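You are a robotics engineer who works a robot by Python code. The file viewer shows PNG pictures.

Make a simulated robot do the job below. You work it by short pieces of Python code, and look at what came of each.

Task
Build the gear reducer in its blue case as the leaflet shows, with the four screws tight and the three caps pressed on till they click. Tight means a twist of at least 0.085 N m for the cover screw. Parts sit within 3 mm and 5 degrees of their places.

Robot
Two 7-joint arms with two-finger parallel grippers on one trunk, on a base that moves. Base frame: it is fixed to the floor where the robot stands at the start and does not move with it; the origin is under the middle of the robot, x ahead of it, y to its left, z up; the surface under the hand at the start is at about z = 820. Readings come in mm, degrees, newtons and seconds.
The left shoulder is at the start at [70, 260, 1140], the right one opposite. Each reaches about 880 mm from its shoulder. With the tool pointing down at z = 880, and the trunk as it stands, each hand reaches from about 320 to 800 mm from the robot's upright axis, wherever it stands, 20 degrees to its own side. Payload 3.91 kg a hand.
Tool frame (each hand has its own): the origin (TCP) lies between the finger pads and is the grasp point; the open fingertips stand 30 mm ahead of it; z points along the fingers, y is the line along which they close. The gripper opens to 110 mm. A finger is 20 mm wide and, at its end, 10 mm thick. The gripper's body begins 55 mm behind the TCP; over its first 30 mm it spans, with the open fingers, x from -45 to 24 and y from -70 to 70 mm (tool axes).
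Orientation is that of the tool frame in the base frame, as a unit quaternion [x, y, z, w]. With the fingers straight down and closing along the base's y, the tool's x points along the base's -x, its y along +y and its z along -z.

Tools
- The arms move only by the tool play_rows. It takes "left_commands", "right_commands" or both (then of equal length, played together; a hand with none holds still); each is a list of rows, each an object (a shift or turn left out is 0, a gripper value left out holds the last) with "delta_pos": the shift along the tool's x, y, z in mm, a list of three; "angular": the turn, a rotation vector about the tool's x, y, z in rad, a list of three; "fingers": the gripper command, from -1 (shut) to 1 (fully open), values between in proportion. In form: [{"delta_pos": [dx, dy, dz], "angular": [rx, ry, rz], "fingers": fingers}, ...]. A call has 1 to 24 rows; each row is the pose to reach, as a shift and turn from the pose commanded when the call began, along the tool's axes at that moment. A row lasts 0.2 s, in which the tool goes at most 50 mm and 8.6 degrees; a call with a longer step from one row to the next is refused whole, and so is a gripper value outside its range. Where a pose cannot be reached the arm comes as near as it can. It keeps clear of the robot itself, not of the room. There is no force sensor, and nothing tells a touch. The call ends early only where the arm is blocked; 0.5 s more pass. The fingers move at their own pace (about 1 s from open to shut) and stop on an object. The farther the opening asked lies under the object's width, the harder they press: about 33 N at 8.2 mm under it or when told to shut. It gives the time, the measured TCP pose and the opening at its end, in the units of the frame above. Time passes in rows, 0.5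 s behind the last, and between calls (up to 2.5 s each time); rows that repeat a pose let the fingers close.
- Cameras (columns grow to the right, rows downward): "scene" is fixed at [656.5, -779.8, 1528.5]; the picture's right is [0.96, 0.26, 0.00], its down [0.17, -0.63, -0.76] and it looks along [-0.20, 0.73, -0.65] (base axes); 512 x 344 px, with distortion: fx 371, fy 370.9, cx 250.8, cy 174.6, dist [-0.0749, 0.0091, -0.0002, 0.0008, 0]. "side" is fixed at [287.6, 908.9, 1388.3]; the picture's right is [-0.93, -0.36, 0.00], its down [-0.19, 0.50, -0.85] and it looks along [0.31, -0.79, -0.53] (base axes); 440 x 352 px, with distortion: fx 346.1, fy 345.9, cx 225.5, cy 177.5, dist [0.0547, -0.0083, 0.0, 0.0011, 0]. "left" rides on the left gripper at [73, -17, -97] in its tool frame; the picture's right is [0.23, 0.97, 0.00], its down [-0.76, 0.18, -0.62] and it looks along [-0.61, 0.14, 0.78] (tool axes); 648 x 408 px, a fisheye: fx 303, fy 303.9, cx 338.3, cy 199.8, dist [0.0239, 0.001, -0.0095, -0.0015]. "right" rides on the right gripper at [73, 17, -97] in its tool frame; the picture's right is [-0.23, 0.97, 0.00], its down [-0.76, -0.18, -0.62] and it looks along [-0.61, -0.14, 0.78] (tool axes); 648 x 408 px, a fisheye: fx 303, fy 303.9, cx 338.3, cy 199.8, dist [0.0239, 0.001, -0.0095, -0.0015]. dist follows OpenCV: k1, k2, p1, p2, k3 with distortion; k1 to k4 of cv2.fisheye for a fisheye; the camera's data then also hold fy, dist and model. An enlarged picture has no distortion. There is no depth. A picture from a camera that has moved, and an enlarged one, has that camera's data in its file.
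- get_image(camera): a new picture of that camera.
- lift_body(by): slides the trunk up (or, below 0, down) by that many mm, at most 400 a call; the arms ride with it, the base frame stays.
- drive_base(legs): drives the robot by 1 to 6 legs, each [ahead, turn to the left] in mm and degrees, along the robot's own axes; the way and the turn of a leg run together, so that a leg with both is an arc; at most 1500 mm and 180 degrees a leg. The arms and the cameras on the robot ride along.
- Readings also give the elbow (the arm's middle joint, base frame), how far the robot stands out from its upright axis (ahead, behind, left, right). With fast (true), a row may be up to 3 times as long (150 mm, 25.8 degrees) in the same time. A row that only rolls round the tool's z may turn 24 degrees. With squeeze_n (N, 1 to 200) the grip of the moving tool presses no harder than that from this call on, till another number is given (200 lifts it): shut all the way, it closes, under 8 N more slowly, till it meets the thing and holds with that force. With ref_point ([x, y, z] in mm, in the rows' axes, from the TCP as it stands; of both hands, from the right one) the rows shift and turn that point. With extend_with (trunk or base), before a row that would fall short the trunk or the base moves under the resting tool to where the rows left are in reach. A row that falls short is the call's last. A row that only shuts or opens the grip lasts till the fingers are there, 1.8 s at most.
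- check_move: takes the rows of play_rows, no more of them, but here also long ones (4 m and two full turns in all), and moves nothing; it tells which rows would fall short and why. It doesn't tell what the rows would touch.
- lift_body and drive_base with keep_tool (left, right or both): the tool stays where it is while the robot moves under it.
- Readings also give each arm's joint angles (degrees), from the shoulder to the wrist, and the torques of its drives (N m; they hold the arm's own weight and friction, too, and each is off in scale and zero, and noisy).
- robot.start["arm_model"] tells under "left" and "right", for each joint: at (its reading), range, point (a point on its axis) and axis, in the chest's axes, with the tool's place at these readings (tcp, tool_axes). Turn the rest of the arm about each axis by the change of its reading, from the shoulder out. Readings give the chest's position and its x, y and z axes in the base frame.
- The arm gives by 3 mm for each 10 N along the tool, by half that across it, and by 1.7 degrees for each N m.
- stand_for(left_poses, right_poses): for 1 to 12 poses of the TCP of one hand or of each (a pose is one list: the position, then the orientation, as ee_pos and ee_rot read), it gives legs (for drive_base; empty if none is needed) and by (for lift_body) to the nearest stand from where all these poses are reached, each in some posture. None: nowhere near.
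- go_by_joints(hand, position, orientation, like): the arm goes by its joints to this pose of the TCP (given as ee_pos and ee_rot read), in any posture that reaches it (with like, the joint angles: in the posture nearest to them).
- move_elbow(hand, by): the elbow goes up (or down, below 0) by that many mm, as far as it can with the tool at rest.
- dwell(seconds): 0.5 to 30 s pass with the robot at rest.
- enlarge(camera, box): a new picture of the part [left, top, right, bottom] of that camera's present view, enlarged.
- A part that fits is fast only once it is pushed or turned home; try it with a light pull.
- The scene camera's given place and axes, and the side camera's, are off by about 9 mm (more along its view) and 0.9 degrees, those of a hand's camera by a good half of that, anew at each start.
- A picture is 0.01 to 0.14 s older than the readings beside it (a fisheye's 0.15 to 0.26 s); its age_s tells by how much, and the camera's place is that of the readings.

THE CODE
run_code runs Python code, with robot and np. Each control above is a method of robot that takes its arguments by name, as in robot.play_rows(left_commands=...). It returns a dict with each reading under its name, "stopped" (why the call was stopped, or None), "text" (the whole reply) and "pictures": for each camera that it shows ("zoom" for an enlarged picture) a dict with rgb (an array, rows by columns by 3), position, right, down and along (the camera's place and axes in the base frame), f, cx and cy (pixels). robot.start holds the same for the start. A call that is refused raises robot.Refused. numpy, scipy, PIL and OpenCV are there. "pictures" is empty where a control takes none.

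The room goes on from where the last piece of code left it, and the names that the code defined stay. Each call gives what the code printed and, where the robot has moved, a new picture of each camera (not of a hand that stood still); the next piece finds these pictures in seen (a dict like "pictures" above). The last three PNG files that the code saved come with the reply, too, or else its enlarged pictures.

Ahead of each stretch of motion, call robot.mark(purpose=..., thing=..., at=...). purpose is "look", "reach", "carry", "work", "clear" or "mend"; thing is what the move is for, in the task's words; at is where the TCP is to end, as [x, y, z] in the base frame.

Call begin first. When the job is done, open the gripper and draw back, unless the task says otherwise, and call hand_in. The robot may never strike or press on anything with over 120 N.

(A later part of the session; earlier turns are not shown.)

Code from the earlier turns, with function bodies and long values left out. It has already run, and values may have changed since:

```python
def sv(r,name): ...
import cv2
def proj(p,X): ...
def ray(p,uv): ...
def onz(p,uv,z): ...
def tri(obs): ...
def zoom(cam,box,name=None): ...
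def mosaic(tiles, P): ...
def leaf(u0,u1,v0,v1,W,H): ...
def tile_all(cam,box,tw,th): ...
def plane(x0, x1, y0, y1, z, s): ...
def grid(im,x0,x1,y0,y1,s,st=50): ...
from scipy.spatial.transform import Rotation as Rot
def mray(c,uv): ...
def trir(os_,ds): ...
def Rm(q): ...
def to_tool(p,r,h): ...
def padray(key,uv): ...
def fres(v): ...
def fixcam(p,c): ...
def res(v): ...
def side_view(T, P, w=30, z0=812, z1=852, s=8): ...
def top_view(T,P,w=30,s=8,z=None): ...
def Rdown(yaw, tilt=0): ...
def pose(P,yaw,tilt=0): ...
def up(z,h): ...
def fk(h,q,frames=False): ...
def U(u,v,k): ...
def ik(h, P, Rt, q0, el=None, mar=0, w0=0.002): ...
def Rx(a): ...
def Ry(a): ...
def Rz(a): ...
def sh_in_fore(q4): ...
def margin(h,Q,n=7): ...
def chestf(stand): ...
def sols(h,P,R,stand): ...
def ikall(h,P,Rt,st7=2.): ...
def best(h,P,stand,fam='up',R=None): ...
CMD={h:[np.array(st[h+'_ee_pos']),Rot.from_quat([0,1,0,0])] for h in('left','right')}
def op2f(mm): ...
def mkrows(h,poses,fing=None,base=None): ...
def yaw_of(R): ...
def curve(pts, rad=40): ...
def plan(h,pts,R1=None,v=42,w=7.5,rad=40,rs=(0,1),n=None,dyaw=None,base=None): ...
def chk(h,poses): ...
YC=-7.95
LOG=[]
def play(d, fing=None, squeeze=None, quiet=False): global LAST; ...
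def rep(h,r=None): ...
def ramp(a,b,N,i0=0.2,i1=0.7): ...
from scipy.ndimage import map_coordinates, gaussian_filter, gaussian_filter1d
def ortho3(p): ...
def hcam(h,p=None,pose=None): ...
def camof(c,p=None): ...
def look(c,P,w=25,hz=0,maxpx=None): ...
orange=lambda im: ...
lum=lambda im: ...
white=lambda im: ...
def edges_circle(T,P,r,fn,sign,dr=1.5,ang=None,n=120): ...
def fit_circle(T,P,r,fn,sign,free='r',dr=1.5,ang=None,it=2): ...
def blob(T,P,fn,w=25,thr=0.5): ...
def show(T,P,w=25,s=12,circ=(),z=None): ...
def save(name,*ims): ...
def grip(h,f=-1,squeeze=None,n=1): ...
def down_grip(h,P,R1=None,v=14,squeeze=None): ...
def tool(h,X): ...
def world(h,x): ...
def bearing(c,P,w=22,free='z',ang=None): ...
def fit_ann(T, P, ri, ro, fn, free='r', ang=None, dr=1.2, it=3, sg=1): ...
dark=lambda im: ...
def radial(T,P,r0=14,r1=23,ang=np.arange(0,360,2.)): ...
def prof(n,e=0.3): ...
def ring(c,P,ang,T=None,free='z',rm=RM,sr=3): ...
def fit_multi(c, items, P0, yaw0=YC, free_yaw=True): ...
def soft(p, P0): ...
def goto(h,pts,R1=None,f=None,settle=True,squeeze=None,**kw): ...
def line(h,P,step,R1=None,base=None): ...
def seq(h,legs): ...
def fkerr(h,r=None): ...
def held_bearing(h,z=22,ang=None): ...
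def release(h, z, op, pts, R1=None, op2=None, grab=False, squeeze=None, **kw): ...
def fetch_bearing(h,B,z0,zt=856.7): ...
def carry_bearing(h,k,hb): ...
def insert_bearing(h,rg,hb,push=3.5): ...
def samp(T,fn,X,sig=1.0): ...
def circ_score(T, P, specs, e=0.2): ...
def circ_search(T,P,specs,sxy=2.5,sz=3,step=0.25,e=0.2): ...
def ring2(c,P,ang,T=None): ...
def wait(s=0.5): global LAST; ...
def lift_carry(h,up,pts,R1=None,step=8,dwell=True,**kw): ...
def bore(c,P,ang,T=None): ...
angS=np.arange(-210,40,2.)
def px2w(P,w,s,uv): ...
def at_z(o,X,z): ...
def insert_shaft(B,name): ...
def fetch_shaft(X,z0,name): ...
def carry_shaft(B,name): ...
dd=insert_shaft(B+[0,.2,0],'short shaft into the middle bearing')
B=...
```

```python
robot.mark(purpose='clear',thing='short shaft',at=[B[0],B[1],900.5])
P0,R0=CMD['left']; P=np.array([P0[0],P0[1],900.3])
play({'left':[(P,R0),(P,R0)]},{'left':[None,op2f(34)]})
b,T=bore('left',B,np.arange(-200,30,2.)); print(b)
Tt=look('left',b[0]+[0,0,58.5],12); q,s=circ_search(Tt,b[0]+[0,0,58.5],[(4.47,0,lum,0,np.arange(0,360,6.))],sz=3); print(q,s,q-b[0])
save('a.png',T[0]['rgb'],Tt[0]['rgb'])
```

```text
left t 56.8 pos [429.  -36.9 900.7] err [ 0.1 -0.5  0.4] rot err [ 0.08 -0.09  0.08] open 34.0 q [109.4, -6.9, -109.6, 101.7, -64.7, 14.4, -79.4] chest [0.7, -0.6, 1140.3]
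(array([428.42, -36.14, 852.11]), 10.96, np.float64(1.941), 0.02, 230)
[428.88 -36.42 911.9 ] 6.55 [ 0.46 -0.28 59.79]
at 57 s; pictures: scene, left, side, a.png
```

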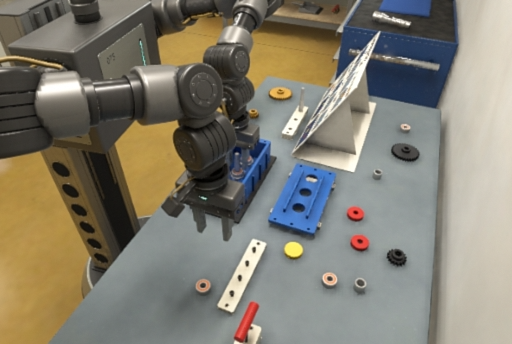

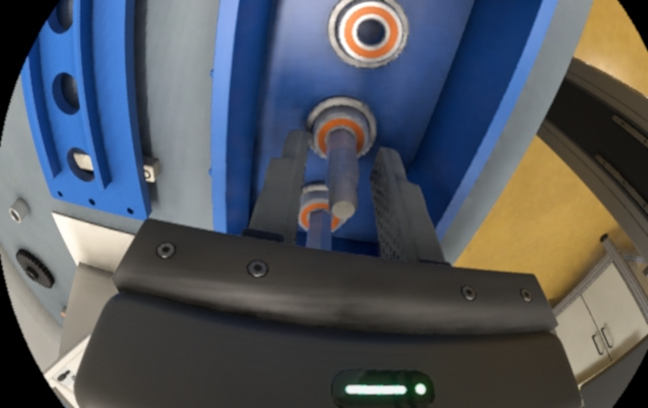

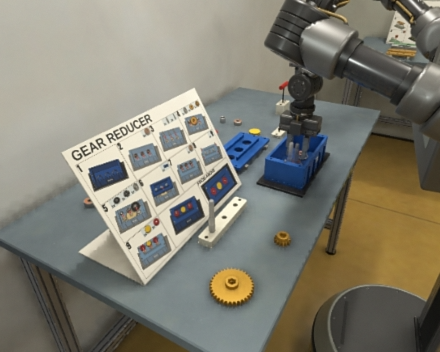

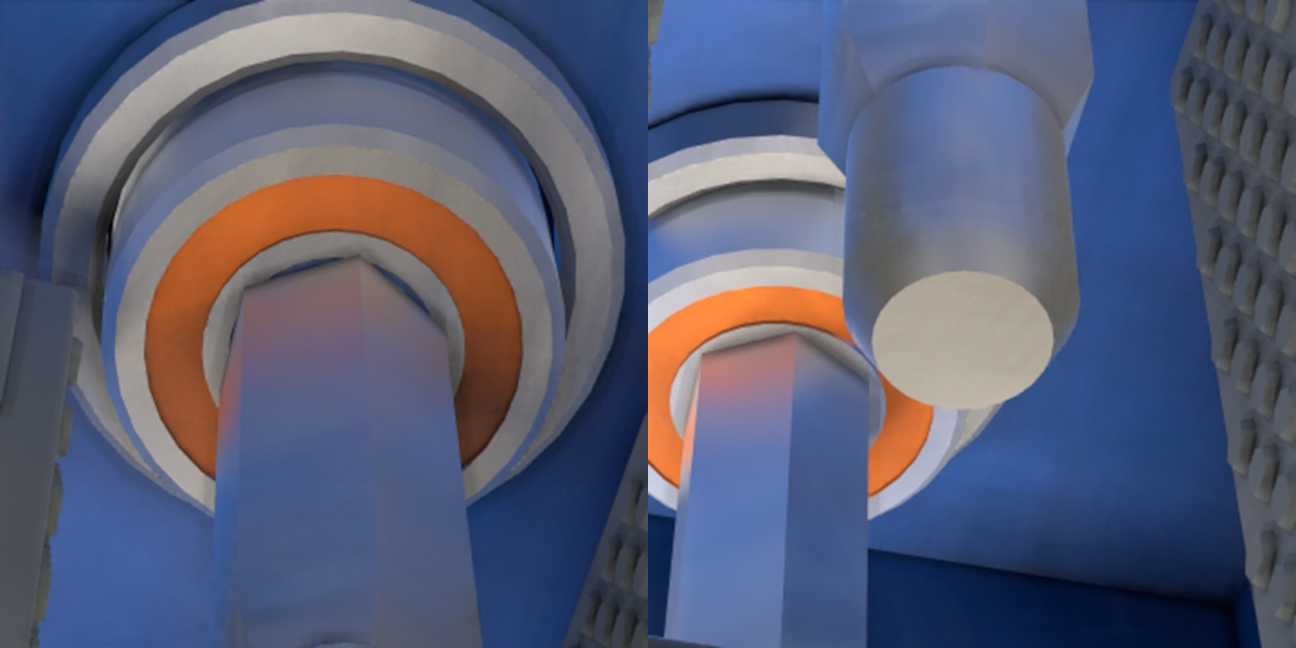

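```python
robot.mark(purpose='work',thing='press the short shaft home',at=[428.6,-36.2,892.5])
R0=CMD['left'][1]; P=np.array([428.6,-36.2,900.3])
p=[(P,R0),(P,R0),(P-[0,0,3],Rdown(YC+90+4)),(P-[0,0,6],Rdown(YC+90+6)),(P-[0,0,7.5],Rdown(YC+90+2)),(P-[0,0,7.8],R0)]
play({'left':p},{'left':[None,-1]}); wait(); rep('left')
b,T=bore('left',B-[0,0,7],np.arange(-170,0,2.)); print(b,'TCP above seal',CMD['left'][0][2]-b[0][2])
Tt=look('left',b[0]+[0,0,58.5],12); q,s=circ_search(Tt,b[0]+[0,0,58.5],[(4.47,0,lum,0,np.arange(0,360,6.))],sz=3); print(q,s,q-b[0])
save('a.png',T[0]['rgb'],Tt[0]['rgb'])
```

```text
left t 58.7 pos [429.1 -36.5 901.4] err [ 0.5 -0.3  8.9] rot err [-0.26 -0.23  0.57] open 12.9 q [110.0, -6.9, -110.4, 101.7, -63.6, 14.8, -78.9] chest [-0.5, 0.1, 1139.5]
left t 59.2 pos [429.  -36.6 901.4] err [ 0.4 -0.4  8.9] rot err [-0.26 -0.23  0.25] open 12.9 q [110.0, -6.9, -110.4, 101.7, -63.6, 14.8, -79.0] chest [-0.6, 0.0, 1139.4]
(array([428.15, -35.85, 843.22]), 10.96, np.float64(1.942), 0.02, 160) TCP above seal 49.280811961618156
[428.64 -36.64 903.11] 5.69 [ 0.49 -0.79 59.89]
at 59 s; pictures: scene, left, side, a.png
```

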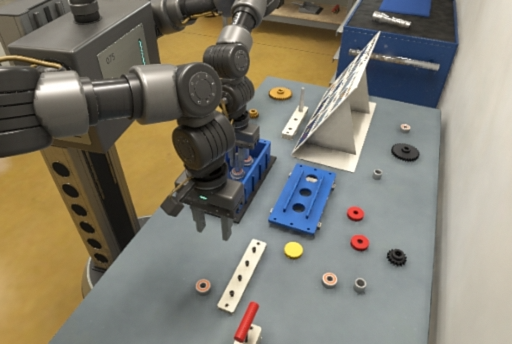

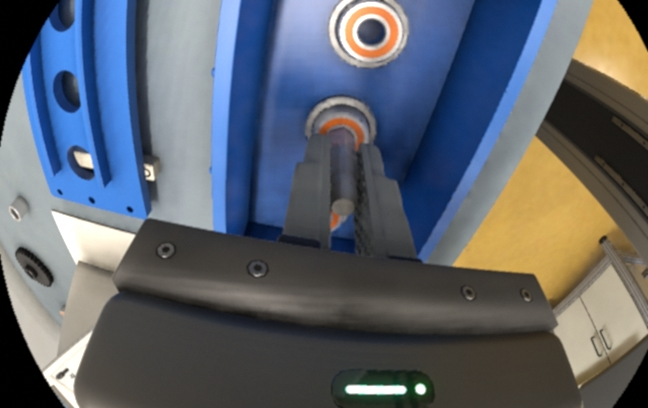

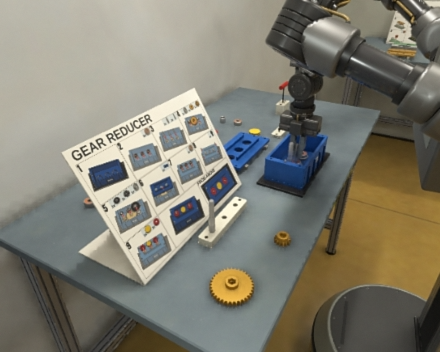

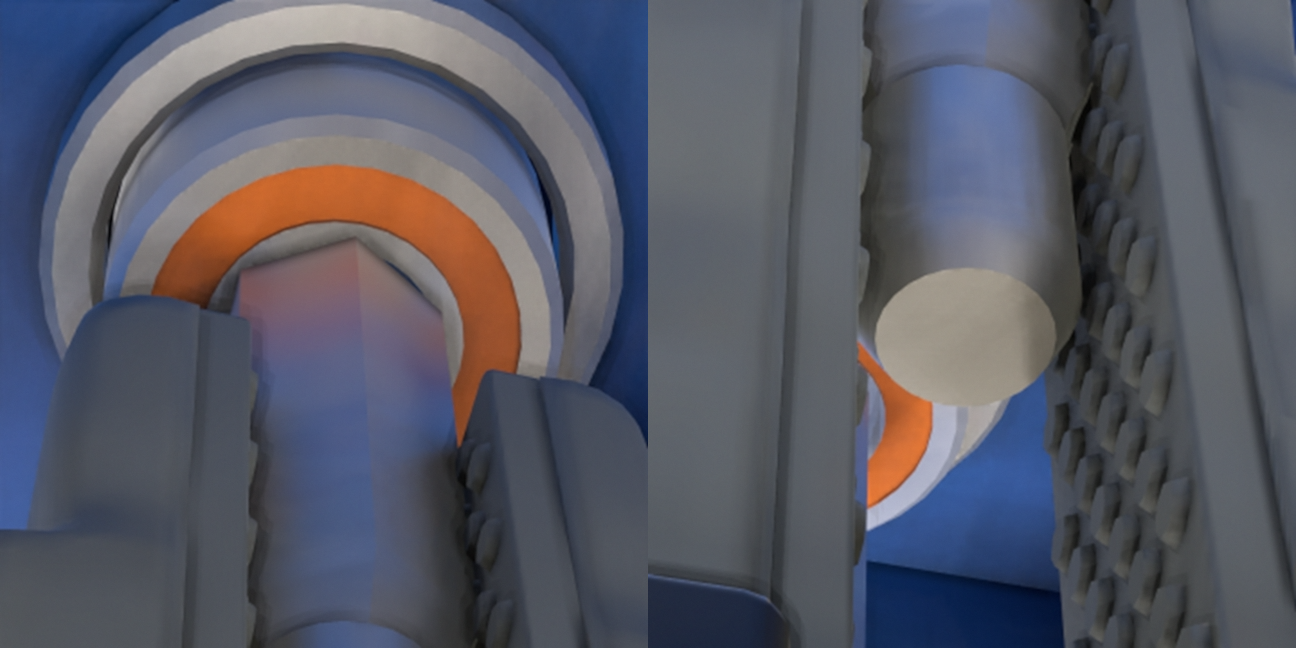

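```python
fetch_shaft([546.7,335.2],900.5,'second long shaft')
B=carry_shaft(np.array([420.3,-95.6,851.9]),'long shaft to the right bearing')
```

```text
left t 65.5 pos [546.7 334.7 887.4] err [ 0.  -0.5  1.4] rot err [0.   0.   0.08] open 13.3 q [111.1, 38.1, -125.1, 96.6, -66.6, 13.9, -131.4] chest [0.7, 1.3, 1138.3]
left t 72.6 pos [420.7 -95.9 927.9] err [ 0.4 -0.3  0.9] rot err [0.   0.   0.08] open 0.3 q [114.1, -15.5, -109.4, 93.2, -62.7, 21.8, -77.8] chest [0.5, 0.0, 1140.4]
(array([419.31, -96.  , 851.72]), 10.96, np.float64(1.935), 0.02, 250)
at 73 s; pictures: scene, left, side, a.png
```

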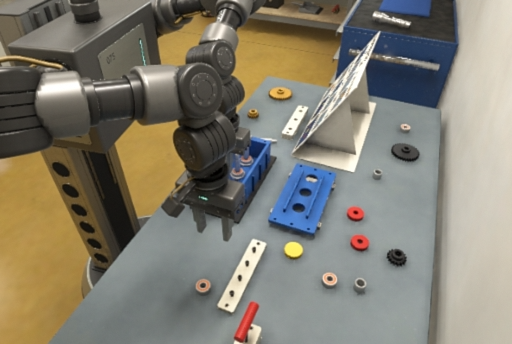

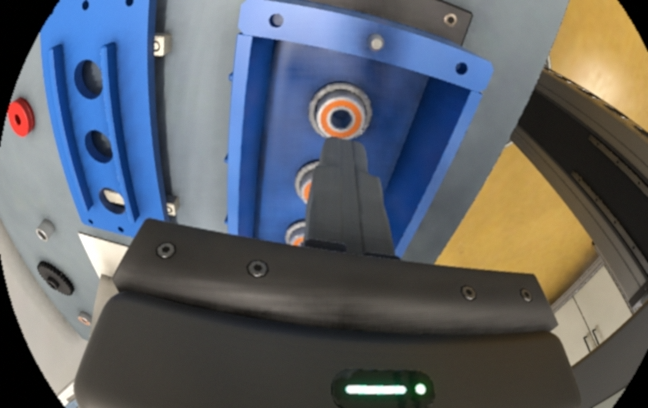

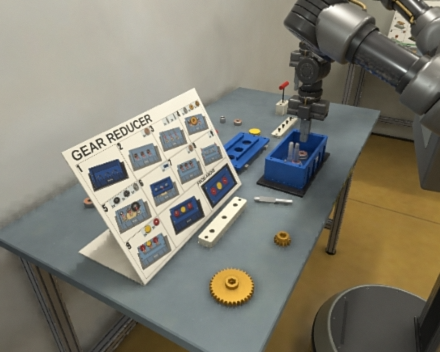

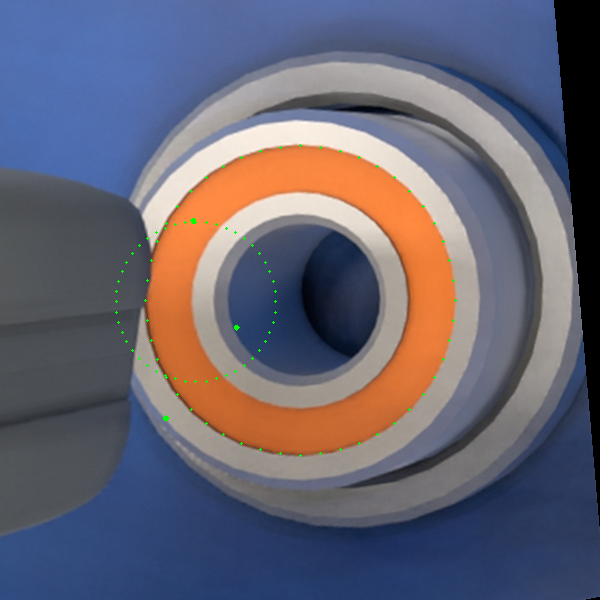

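```python
for t_,c_,r_ in LOG[-4:]:
    print(t_,c_['left'][0],r_['left_ee_pos'],r_['left_opening'],r_['left_joint angles'],r_['stopped']); 
print(LOG[-2][2]['text'])
P=np.array([440,150,828.])
Ta=look('side',P,90,maxpx=60); Tb=look('scene',P,90,maxpx=70)
save('a.png',show(Ta,P,w=90,s=4),show(Tb,P,w=90,s=4))
save('b.png',up(zoom('side',[250,125,335,215]),700),up(zoom('scene',[215,120,290,190]),700))
```

```text
62.3 [ 495.09  172.91 1005.  ] [493.7, 171.9, 1008.4] 34.1 [122.9, 22.8, -113.7, 109.2, -70.4, 25.2, -103.4] None
65.5 [546.7 335.2 886. ] [546.7, 334.7, 887.4] 13.3 [111.1, 38.1, -125.1, 96.6, -66.6, 13.9, -131.4] None
68.8 [ 492.45  150.3  1025.  ] [495.3, 149.9, 1027.7] 0.3 [126.5, 19.0, -115.5, 107.4, -67.8, 29.0, -101.4] None
72.1 [420.3 -95.6 927. ] [420.7, -95.8, 927.8] 0.3 [114.1, -15.5, -109.4, 93.2, -62.7, 21.7, -77.8] None
time_s: 68.8
left_ee_pos: [495.3, 149.9, 1027.7]
left_ee_rot: [-0.658, 0.753, 0.0, 0.0]
left_opening: 0.3
left_joint angles: [126.5, 19.0, -115.5, 107.4, -67.8, 29.0, -101.4]
left_joint torques: [17.45, -0.17, 6.71, -3.93, 0.08, -0.03, -0.04]
left_elbow: [371.7, 357.6, 1347.1]
right_ee_pos: [479.6, -350.4, 999.1]
right_ee_rot: [-0.656, 0.754, 0.0, 0.0]
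right_opening: 44.0
right_joint angles: [129.7, 44.9, -125.9, 112.7, -74.0, 22.5, 70.2]
right_joint torques: [18.66, -4.62, 8.11, -2.96, -0.26, 0.16, -0.21]
right_elbow: [302.3, -510.4, 1310.5]
left joints allow a turn about the tool's z of: [70.0, -270.0]
trunk travel left (down, up): [-650.0, 290.0]
robot x, y, heading: [-2.1, -3.0, 0.0]
stands out: [553.0, 284.0, 428.0, 589.0]
chest position: [-0.2, 1.0, 1140.0]
chest axes: [[1.0, 0.0001, -0.0001], [-0.0001, 1.0, -0.0007], [0.0001, 0.0007, 1.0]]
at 73 s; pictures: a.png, b.png
```

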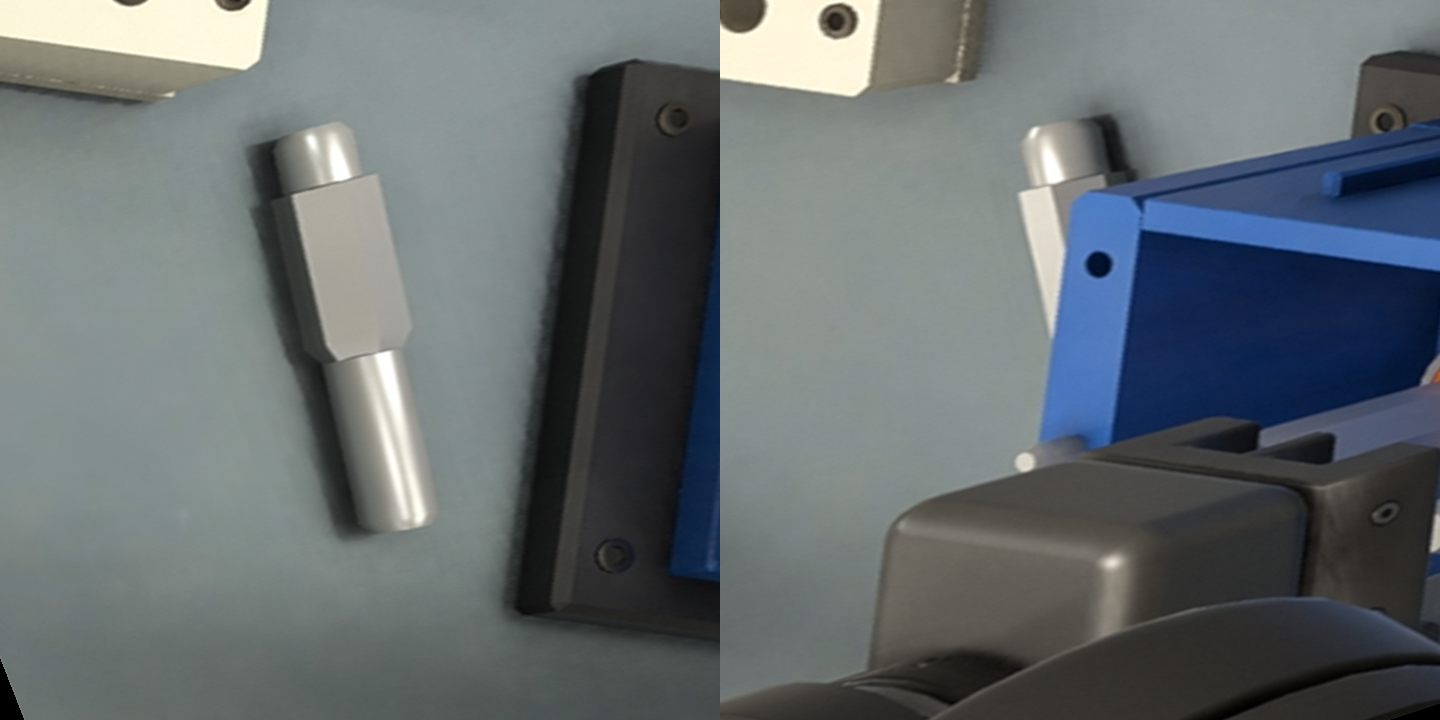

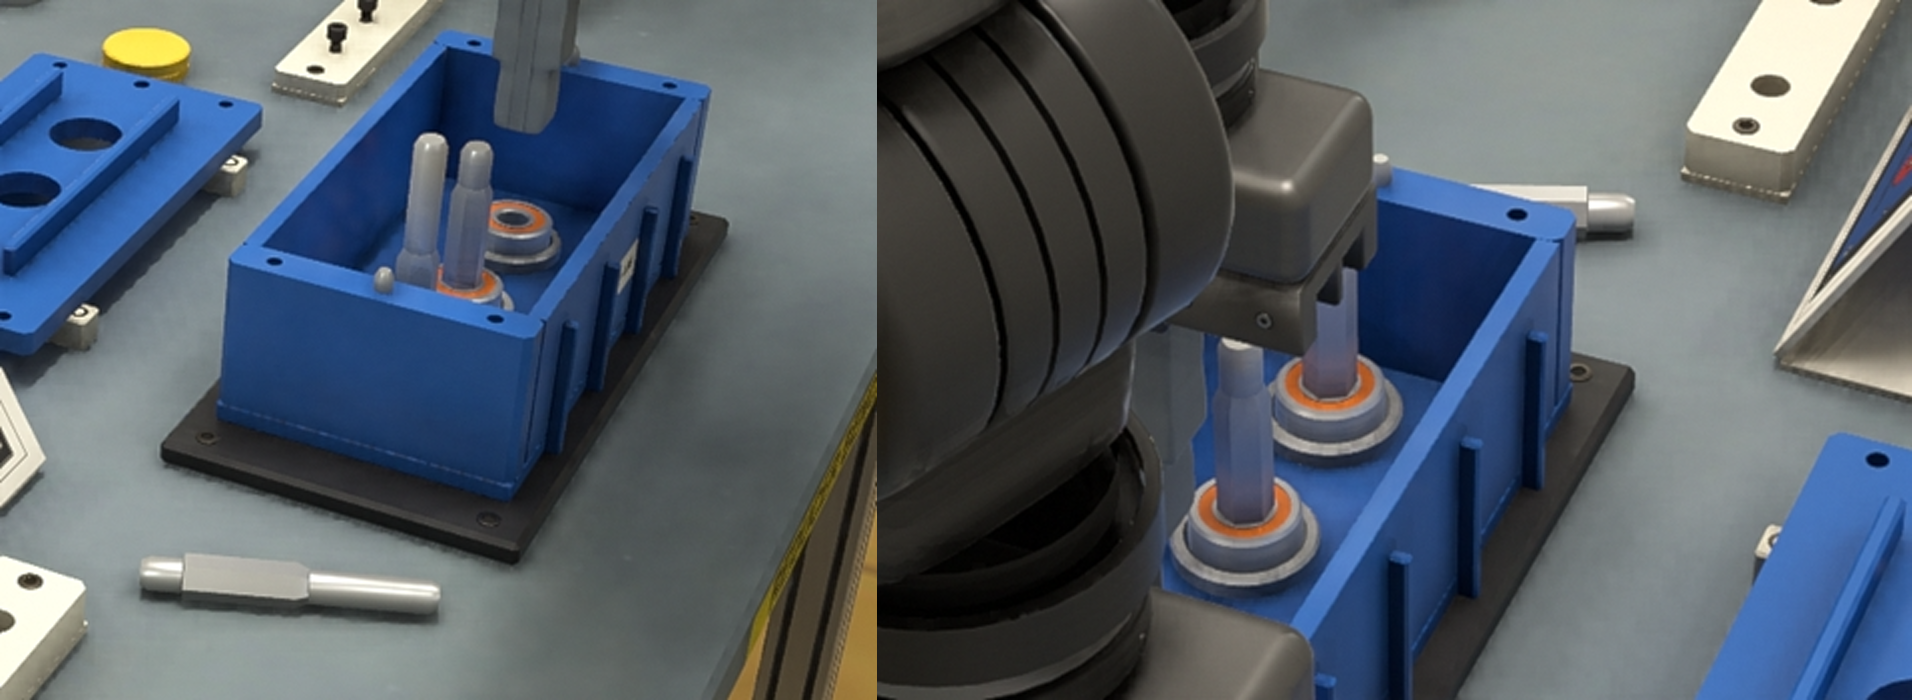

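```python
P=np.array([440,150,828.])
pj=px2w(P,90,4,(313,127)); pt=px2w(P,90,4,(399,528)); print(pj,pt,np.linalg.norm(pj-pt))
pj2=px2w(P,90,4,(1062-720,122)); o1=Ta[0]['position'];o2=Tb[0]['position']
Xj=trir([o1,o2],[(pj-o1)/np.linalg.norm(pj-o1),(pj2-o2)/np.linalg.norm(pj2-o2)]); print(Xj)
az=np.degrees(np.arctan2(*(pj-pt)[1::-1])); print(az)
def bestq(h,P,R,stand):
    Q=sols(h,P,R.as_matrix(),stand)
    if len(Q)==0: return None
    m=margin(h,Q); out=[]
    for sel in((Q[:,2]<-60),np.abs(Q[:,2])<=60):
        if sel.any():
            i=np.argmax(np.where(sel,m,-999)); out.append((int(m[i]),[int(v) for v in Q[i]]))
    return out
G=pt+(pj-pt)*0.22
for stand in[(0,0,0,1140),(0,0,0,1260)]:
  for th in(30,45,60):
    for yaw,tl in((az,th),(az+180,-th)):
        R=Rdown(yaw,tl); Pt=G+[0,0,4]-R.apply([0,0,24])
        print(stand,th,round(yaw),R.apply([0,0,1]),bestq('left',Pt,R,stand))
print()
for th in(45,):
  for d in range(0,360,30):
    for yaw,tl in((d,90-th),(d+180,th-90)):
        R=Rdown(yaw,tl); Pt=np.array([420,-96,920])-R.apply([0,0,24])
        print(d,'cam under' if tl>0 else 'cam top',bestq('left',Pt,R,(0,0,0,1140)))
```

```text
[498.25 161.75 828.  ] [398.   140.25 828.  ] 102.52956890575518
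[499.05 158.14 825.32]
12.104514532556921
(0, 0, 0, 1140) 30 12 [ 0.49  0.1  -0.87] [(4, [115, -11, -138, 139, -62, -32, -114]), (-34, [-76, 181, 56, 140, -85, -29, -112])]
(0, 0, 0, 1140) 30 192 [ 0.49  0.1  -0.87] [(4, [115, -11, -138, 139, -62, -32, 65]), (-34, [-76, 181, 56, 140, -85, -29, 67])]
(0, 0, 0, 1140) 45 12 [ 0.69  0.15 -0.71] [(-9, [106, -32, -146, 143, -85, -37, -75]), (0, [0, -19, -2, 143, -77, -114, 72])]
(0, 0, 0, 1140) 45 192 [ 0.69  0.15 -0.71] [(-9, [106, -32, -146, 143, -85, -37, 104]), (0, [0, -19, -2, 143, -77, -114, -108])]
(0, 0, 0, 1140) 60 12 [ 0.85  0.18 -0.5 ] [(-40, [95, -63, -176, 140, -77, -32, -49]), (0, [-13, -23, -40, 140, 77, -32, -70])]
(0, 0, 0, 1140) 60 192 [ 0.85  0.18 -0.5 ] [(-40, [95, -63, -176, 140, -77, -32, 130]), (0, [-13, -23, -40, 140, 77, -32, 109])]
(0, 0, 0, 1260) 30 12 [ 0.49  0.1  -0.87] [(10, [23, 27, -66, 126, 9, -104, 70]), (10, [17, 24, -56, 126, -1, -104, 72])]
(0, 0, 0, 1260) 30 192 [ 0.49  0.1  -0.87] [(10, [23, 27, -66, 126, 9, -104, -110]), (10, [17, 24, -56, 126, -1, -104, -108])]
(0, 0, 0, 1260) 45 12 [ 0.69  0.15 -0.71] [(9, [52, 28, -109, 125, 3, -105, 112]), (8, [17, 21, -53, 125, -57, -106, 122])]
(0, 0, 0, 1260) 45 192 [ 0.69  0.15 -0.71] [(9, [52, 28, -109, 125, 3, -105, -68]), (8, [17, 21, -53, 125, -57, -106, -58])]
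(0, 0, 0, 1260) 60 12 [ 0.85  0.18 -0.5 ] [(-76, [149, 223, -178, 121, 6, -24, -40]), (16, [-14, -2, -44, 119, 67, -29, -28])]
(0, 0, 0, 1260) 60 192 [ 0.85  0.18 -0.5 ] [(-76, [149, 223, -178, 121, 6, -24, 140]), (16, [-14, -2, -44, 119, 67, -29, 152])]

0 cam under [(-10, [122, -33, -110, 113, -82, -14, -121]), (-38, [-22, -61, -56, 113, 82, -14, -87])]
0 cam top [(-10, [122, -33, -110, 113, -82, -14, 58]), (-38, [-22, -61, -56, 113, 82, -14, 92])]
30 cam under [(-20, [125, -43, -114, 92, -84, 10, -112]), (-46, [-21, -69, -51, 92, 84, 10, -51])]
30 cam top [(-20, [125, -43, -114, 92, -84, 10, 67]), (-46, [-21, -69, -51, 92, 84, 10, 128])]
60 cam under [(-32, [126, -55, -132, 65, -83, 42, -112]), (-88, [-53, 235, 47, 65, -83, 42, -112])]
60 cam top [(-32, [126, -55, -132, 65, -83, 42, 68]), (-88, [-53, 235, 47, 65, -83, 42, 68])]
90 cam under [(-26, [104, -48, -173, 38, 75, 115, 39]), (-81, [-75, 228, 6, 38, 75, 115, 39])]
90 cam top [(-26, [104, -48, -173, 38, 75, 115, -140]), (-81, [-75, 228, 6, 38, 75, 115, -140])]
120 cam under [(-17, [101, -40, -163, 37, 48, 115, 39]), (-73, [-78, 220, 16, 37, 48, 115, 39])]
120 cam top [(-17, [101, -40, -163, 37, 48, 115, -140]), (-73, [-78, 220, 16, 37, 48, 115, -140])]
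150 cam under [(-6, [95, -29, -147, 37, 48, 115, 69]), (-62, [-84, 209, 32, 37, 48, 115, 69])]
150 cam top [(-6, [95, -29, -147, 37, 48, 115, -110]), (-62, [-84, 209, 32, 37, 48, 115, -110])]
180 cam under [(3, [89, -19, -134, 39, 76, 110, 119]), (-51, [-92, 198, 49, 38, 76, 115, 123])]
180 cam top [(3, [89, -19, -134, 39, 76, 110, -59]), (-51, [-92, 198, 49, 38, 76, 115, -56])]
210 cam under [(21, [99, -1, -108, 77, -49, 54, 34]), (-35, [-74, 182, 58, 80, -26, 58, 48])]
210 cam top [(21, [99, -1, -108, 77, -49, 54, -146]), (-35, [-74, 182, 58, 80, -26, 58, -132])]
240 cam under [(35, [92, 12, -96, 99, -43, 24, 66]), (1, [71, 7, -59, 93, -82, 10, 53])]
240 cam top [(35, [92, 12, -96, 99, -43, 24, -114]), (1, [71, 7, -59, 93, -82, 10, -126])]
270 cam under [(27, [80, 16, -79, 116, -55, -10, 93]), (8, [67, 11, -59, 115, -75, -14, 90])]
270 cam top [(27, [80, 16, -79, 116, -55, -10, -86]), (8, [67, 11, -59, 115, -75, -14, -90])]
300 cam under [(16, [87, 8, -86, 127, -66, -37, 140]), (1, [26, -12, -51, 127, 43, -113, -38])]
300 cam top [(16, [87, 8, -86, 127, -66, -37, -40]), (1, [26, -12, -51, 127, 43, -113, 142])]
330 cam under [(3, [116, -19, -110, 127, -72, -37, -150]), (2, [31, -8, -58, 128, -1, -112, 36])]
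330 cam top [(3, [116, -19, -110, 127, -72, -37, 29]), (2, [31, -8, -58, 128, -1, -112, -144])]
at 73 s; pictures: none, as the robot has not moved
```

```python
def tool_view(c,h,axis,val,rng1,rng2,s=4):
    # plane of the tool frame seen from camera c
    A,Bz=np.meshgrid(np.arange(rng1[0],rng1[1],1/s),np.arange(rng2[0],rng2[1],1/s))
    Q=np.dstack([np.full_like(A,val),A,Bz]) if axis=='x' else np.dstack([A,np.full_like(A,val),Bz])
    W=CMD[h][0]+CMD[h][1].apply(Q.reshape(-1,3)).reshape(Q.shape)
    T=look(c,world(h,[0,0,30]),110,hz=260,maxpx=90)
    im=mosaic(T,W); im=np.clip(im*1.5,0,255).astype(np.uint8)
    for a in range(int(np.ceil(rng1[0]/20))*20,rng1[1],20): cv2.putText(im,str(a),(int((a-rng1[0])*s)-10,12),0,.4,(255,255,0)); cv2.line(im,(int((a-rng1[0])*s),14),(int((a-rng1[0])*s),24),(255,255,0))
    for b in range(int(np.ceil(rng2[0]/20))*20,rng2[1],20): cv2.putText(im,str(b),(2,int((b-rng2[0])*s)+4),0,.4,(255,255,0))
    return im
save('a.png',tool_view('scene','right','x',22,(-100,100),(-220,40)),tool_view('side','left','x',-22,(-100,100),(-220,40)))
```

```text
at 73 s; pictures: a.png
```

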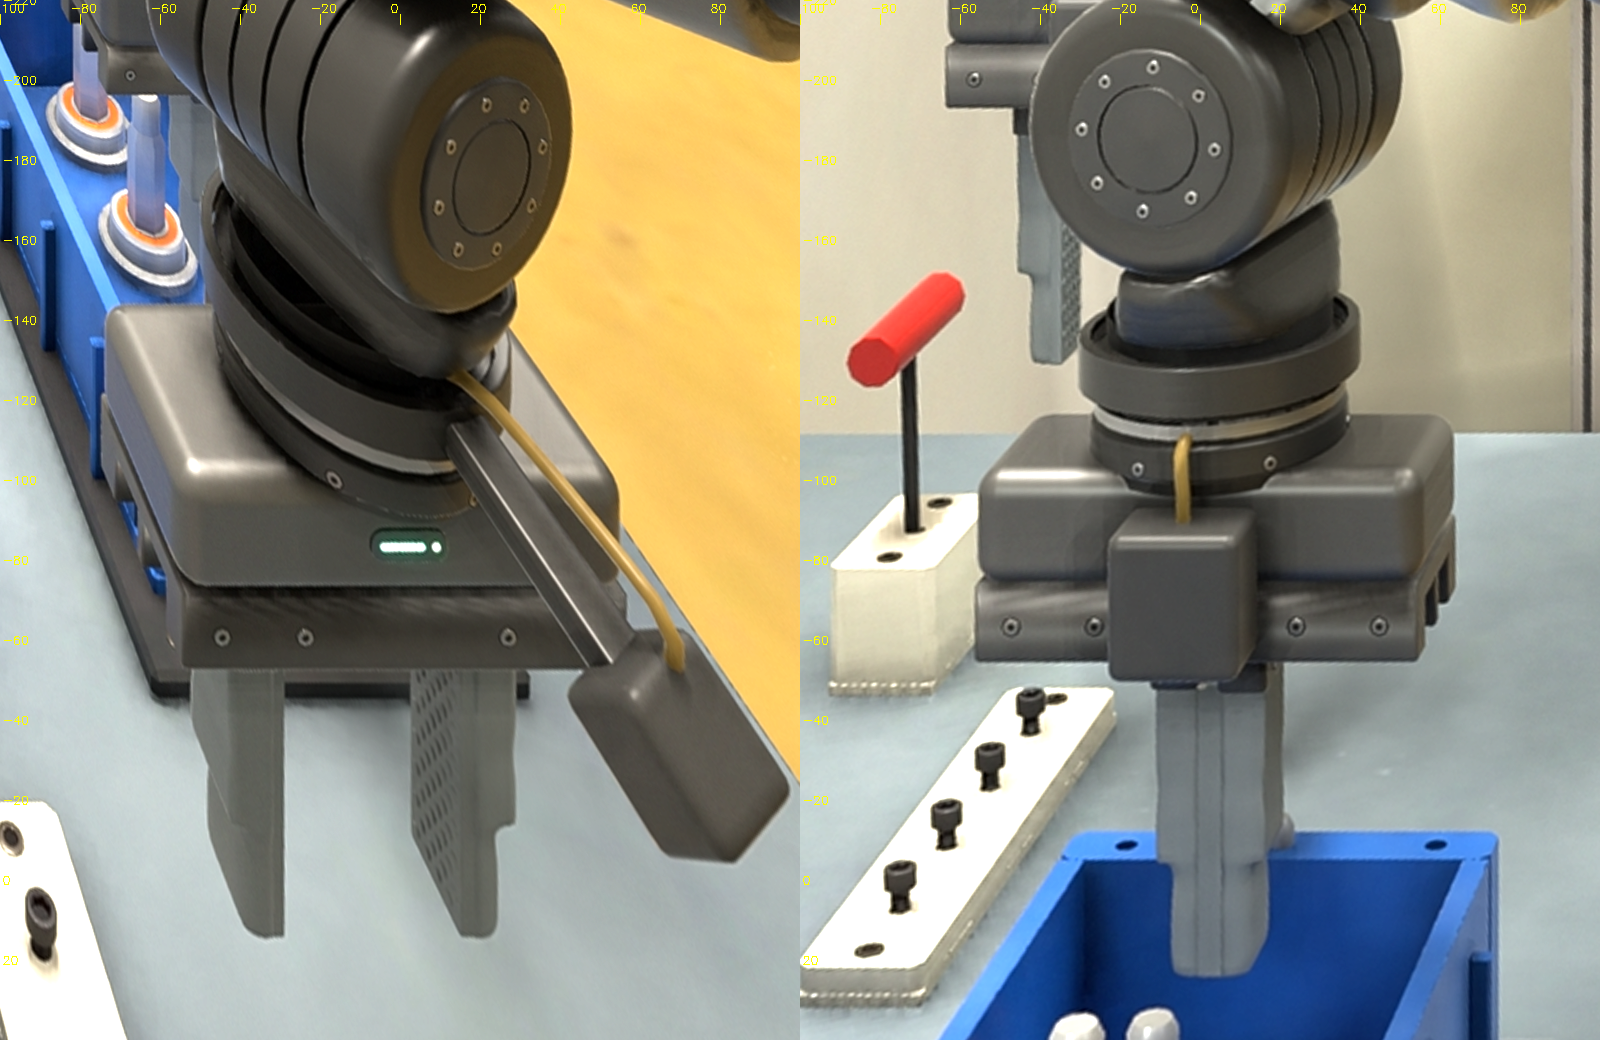

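```python
o1=Ta[0]['position']; pj_=at_z(o1,pj,826.5); pt_=at_z(o1,pt,826.5); av=(pj_-pt_)/np.linalg.norm(pj_-pt_); print(pj_,pt_)
G=pt_+av*16; Rp=Rdown(az,30); Tp=G-Rp.apply([4,0,26.5]); print(G,Tp)
P0=CMD['left'][0]
p=plan('left',[[P0[0],P0[1],1005],[Tp[0],Tp[1],1005],Tp+[0,0,30]],Rp,rs=(0.12,0.85),rad=35)
print(len(p),chk('left',p+line('left',Tp,10,base=p[-1])))
for d in(200,215,230,245):
    Rf=Rdown(d+180,-60); Tf=np.array([419.5,-96,852.3+87.5-16])-Rf.apply([4,0,26.5])
    b=(Tp,Rp); q=plan('left',[Tp+[0,0,170],[Tf[0],Tf[1],Tf[2]+85],Tf+[0,0,25]],Rf,base=b,rs=(0.1,0.85)); q+=line('left',Tf,10,base=q[-1])
    print(d,Rf.apply([-np.cos(np.pi/6),0,.5]),Tf,bestq('left',Tf,Rf,(0,0,0,1140)),len(q),chk('left',p[::2]+q))
```

```text
[498.81 159.75 826.5 ] [398.29 138.19 826.5 ]
[413.94 141.54 826.5 ] [404.37 139.49 851.45]
21 left hand would fall short: row 15, 16, 17 (row 15: the arm would meet the robot's body; short by 11.0 mm and 2.0 degrees; another posture of the arm reaches the last pose; with extend_with the robot looks for a place from which the rows are in reach)
200 [ 0.  0. -1.] [442.95 -87.47 933.59] [(15, [99, -7, -130, 65, -1, 81, -124]), (-40, [-80, 187, 49, 65, -1, 81, -124])] 27 every row is in reach
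215 [ 0.  0. -1.] [439.94 -81.69 933.59] [(26, [94, 3, -111, 76, -33, 62, -136]), (-30, [-81, 177, 59, 78, -14, 64, -124])] 28 left hand would fall short: row 5 (row 5: the arm would meet the robot's body; short by 5.0 mm and 2.0 degrees; another posture of the arm reaches the last pose; with extend_with the robot looks for a place from which the rows are in reach)
230 [ 0.  0. -1.] [435.54 -76.89 933.59] [(36, [86, 13, -96, 88, -39, 42, -128]), (0, [67, 6, -57, 79, -84, 25, -147])] 29 left hand would fall short: row 5 (row 5: the arm would meet the robot's body; short by 5.0 mm and 2.0 degrees; another posture of the arm reaches the last pose; with extend_with the robot looks for a place from which the rows are in reach)
245 [ 0.  0. -1.] [430.04 -73.39 933.59] [(42, [81, 20, -90, 101, -36, 23, -116]), (15, [63, 14, -59, 97, -68, 14, -126])] 30 left hand would fall short: row 5 (row 5: the arm would meet the robot's body; short by 5.0 mm and 2.0 degrees; another posture of the arm reaches the last pose; with extend_with the robot looks for a place from which the rows are in reach)
at 73 s; pictures: scene, side
```

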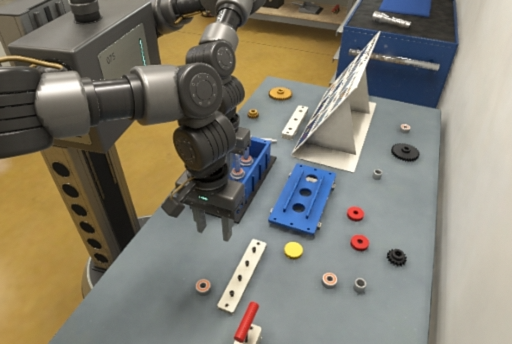

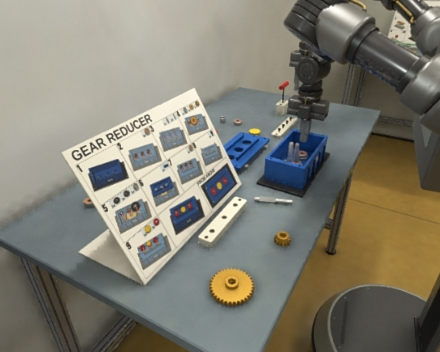

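```python
from scipy.spatial.transform import Slerp
def plan2(h,keys,v=42,w=7.5,rad=35,base=None):
    # keys: [(P,R)], rounded polyline with orientation keys; timed by the slower of shift and turn
    P0,R0=base or CMD[h]; Ps=[P0]+[np.array(k[0],float) for k in keys]; Rs=[R0]+[k[1] for k in keys]
    C,s=curve(Ps,rad); L=np.r_[0,np.cumsum(np.linalg.norm(np.diff(Ps,axis=0),axis=1)+1e-6)]
    u=np.linspace(0,1,600); X=np.array([np.interp(u*s[-1],s,C[:,k]) for k in range(3)]).T
    ku=[0]+[u[np.argmin(np.linalg.norm(X-p,axis=1))] for p in Ps[1:-1]]+[1]
    Q=Slerp(ku,Rot.concatenate(Rs))(u).as_quat()
    for i in range(1,len(Q)):
        if Q[i]@Q[i-1]<0: Q[i]=-Q[i]
    Qs=gaussian_filter1d(np.vstack([2*Q[0]-Q[60:0:-1],Q,2*Q[-1]-Q[-2:-62:-1]]),12,axis=0)[60:-60]; RR=Rot.from_quat(Qs)
    cost=np.maximum(np.linalg.norm(np.diff(X,axis=0),axis=1)/v,np.degrees((RR[1:]*RR[:-1].inv()).magnitude())/w); c=np.r_[0,np.cumsum(cost)]
    for N in range(1,200):
        pr_=prof(N,min(.3,4/N))
        if np.diff(np.r_[0,pr_]).max()*c[-1]<=1: break
    uu=np.interp(pr_*c[-1],c,u); sl=Slerp(u,RR)
    out=[(np.array([np.interp(t,u,X[:,k]) for k in range(3)]),sl(t)) for t in np.clip(uu,0,1)]; out[-1]=(Ps[-1],Rs[-1]); return out
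R0=CMD['left'][1]
p=plan2('left',[([P0[0],P0[1],1000],R0),([455,150,990],Rdown(35,5)),(Tp+[4,0,30],Rp)])
print(len(p),chk('left',p+line('left',Tp,10,base=p[-1])))
d=215; Rf=Rdown(d+180,-60); Tf=np.array([419.5,-96,852.3+87.5-16])-Rf.apply([4,0,26.5])
q=plan2('left',[(Tp+[15,5,50],Rp),([470,150,1000],Rdown(20,-25)),([470,20,1045],Rdown(30,-55)),(Tf+[0,0,85],Rf),(Tf+[0,0,27],Rf)],base=(Tp,Rp))
print(len(q),chk('left',p[::3]+[(Tp,Rp)]+q[::2]+[q[-1]]))
tipt=np.array([4,0,26.5])+86.5*np.array([-np.cos(np.pi/6),0,.5])
for P_,R_ in q: print(P_,P_+R_.apply(tipt))
```

```text
17 every row is in reach
21 every row is in reach
[407.23 140.45 860.99] [501.37 160.64 836.04]
[413.15 142.34 880.21] [507.29 162.53 855.24]
[422.38 144.41 904.79] [514.9  164.86 874.52]
[428.57 145.39 918.7 ] [516.54 166.09 877.16]
[434.71 146.16 931.29] [516.63 166.63 878.72]
[441.09 146.85 943.73] [515.67 166.62 880.96]
[447.47 147.55 956.15] [513.56 166.14 884.18]
[453.86 148.24 968.58] [510.42 165.2  888.54]
[460.03 147.38 981.13] [506.2  162.28 894.3 ]
[465.7  141.75 994.33] [500.83 154.13 902.1 ]
[ 469.88  122.17 1009.39] [493.95 131.09 913.3 ]
[ 470.     93.66 1019.5 ] [483.12  98.33 921.02]
[ 470.     65.06 1029.4 ] [472.16  64.97 929.96]
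[ 469.35   36.03 1038.11] [460.73  30.73 939.16]
[ 463.31   -1.66 1038.79] [447.67 -11.16 941.02]
[ 452.31  -39.83 1029.46] [434.21 -51.71 932.38]
[ 442.61  -72.66 1013.04] [422.42 -86.7  916.66]
[439.99 -81.52 987.61] [419.55 -95.83 891.32]
[439.94 -81.69 970.77] [419.5  -96.   874.48]
[439.94 -81.69 962.65] [419.5  -96.   866.36]
[439.94 -81.69 960.59] [419.5 -96.  864.3]
at 73 s; pictures: scene, side
```

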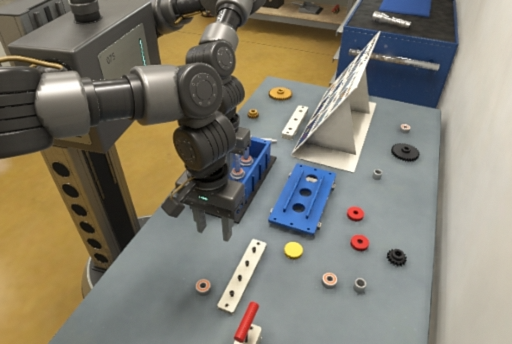

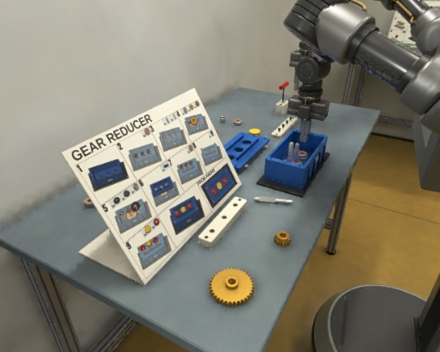

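```python
robot.mark(purpose='mend',thing='fallen long shaft',at=list(Tp+[4,0,30]))
play({'left':p},{'left':ramp(-1,op2f(38),len(p),.25,.6)}); wait(); rep('left')
Pm=(pj_+pt_)/2; T=look('left',Pm,62,maxpx=130)
save('a.png',show(T,Pm,w=60,s=9,circ=[(pj_,.3),(pt_,.3),(G,.3),(G,6)]))
```

```text
left t 76.2 pos [408.3 139.8 882.8] err [-0.1  0.3  1.4] rot err [-0.22  0.14  0.2 ] open 37.8 q [116.3, -5.9, -128.7, 142.3, -70.6, -26.7, -114.6] chest [0.6, -0.3, 1138.3]
left t 76.7 pos [408.5 139.9 882.4] err [0.1 0.4 1. ] rot err [-0.22  0.14  0.2 ] open 37.8 q [116.2, -5.9, -128.7, 142.2, -70.6, -26.7, -114.7] chest [0.6, -0.3, 1138.3]
at 77 s; pictures: scene, left, side, a.png
```

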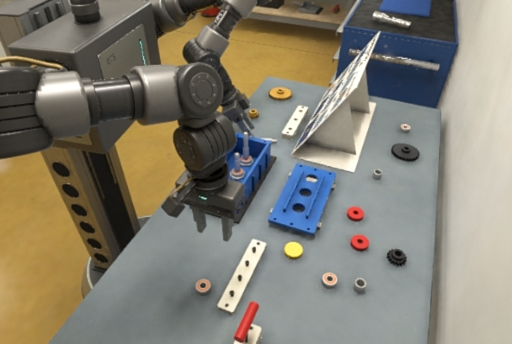

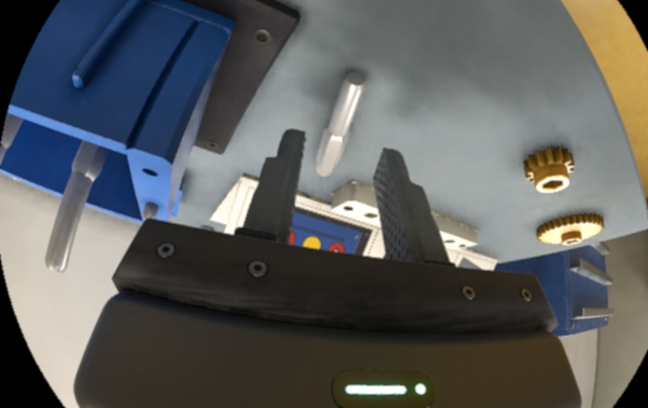

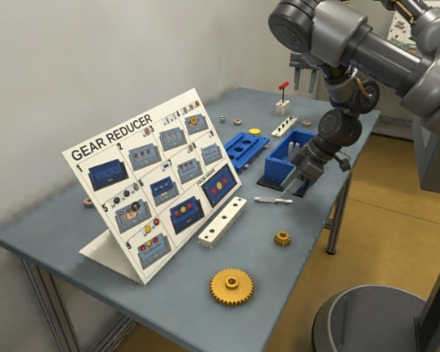

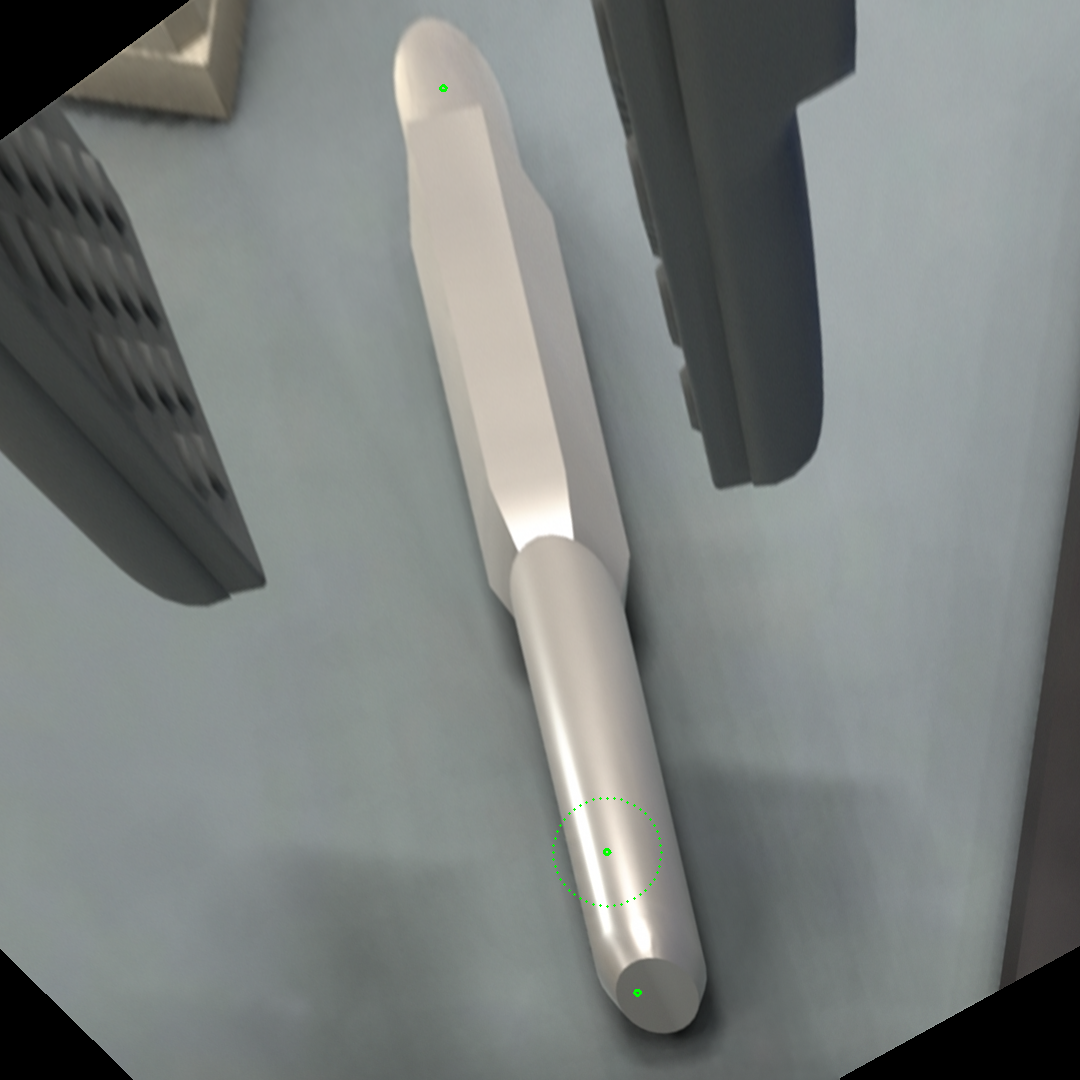

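```python
az=13.0; Rp=Rdown(az,30); G=np.array([413.7,139.5,825.5]); Tp=G-Rp.apply([4,0,26.5]); print(Tp)
robot.mark(purpose='mend',thing='grip the fallen long shaft',at=list(Tp))
p=plan('left',[Tp],Rp,v=12); p=p+[p[-1]]*2
play({'left':p},{'left':[None]*(len(p)-1)+[-1]}); print(fkerr('left'))
T=look('left',G+av*20,35,hz=20); Ts=look('side',G+av*35,60,hz=20)
save('a.png',T[0]['rgb'],up(Ts[0],648))
```

```text
[404.16 137.3  850.45]
left t 78.6 pos [402.4 137.6 851.1] err [-1.8  0.3  0.7] rot err [-0.11  0.01 -0.19] open 11.0 q [110.9, -9.3, -132.0, 140.2, -72.4, -30.8, -110.9] chest [0.5, -0.4, 1138.2]
[-0.21 -0.54  0.17]
at 79 s; pictures: scene, left, side, a.png
```

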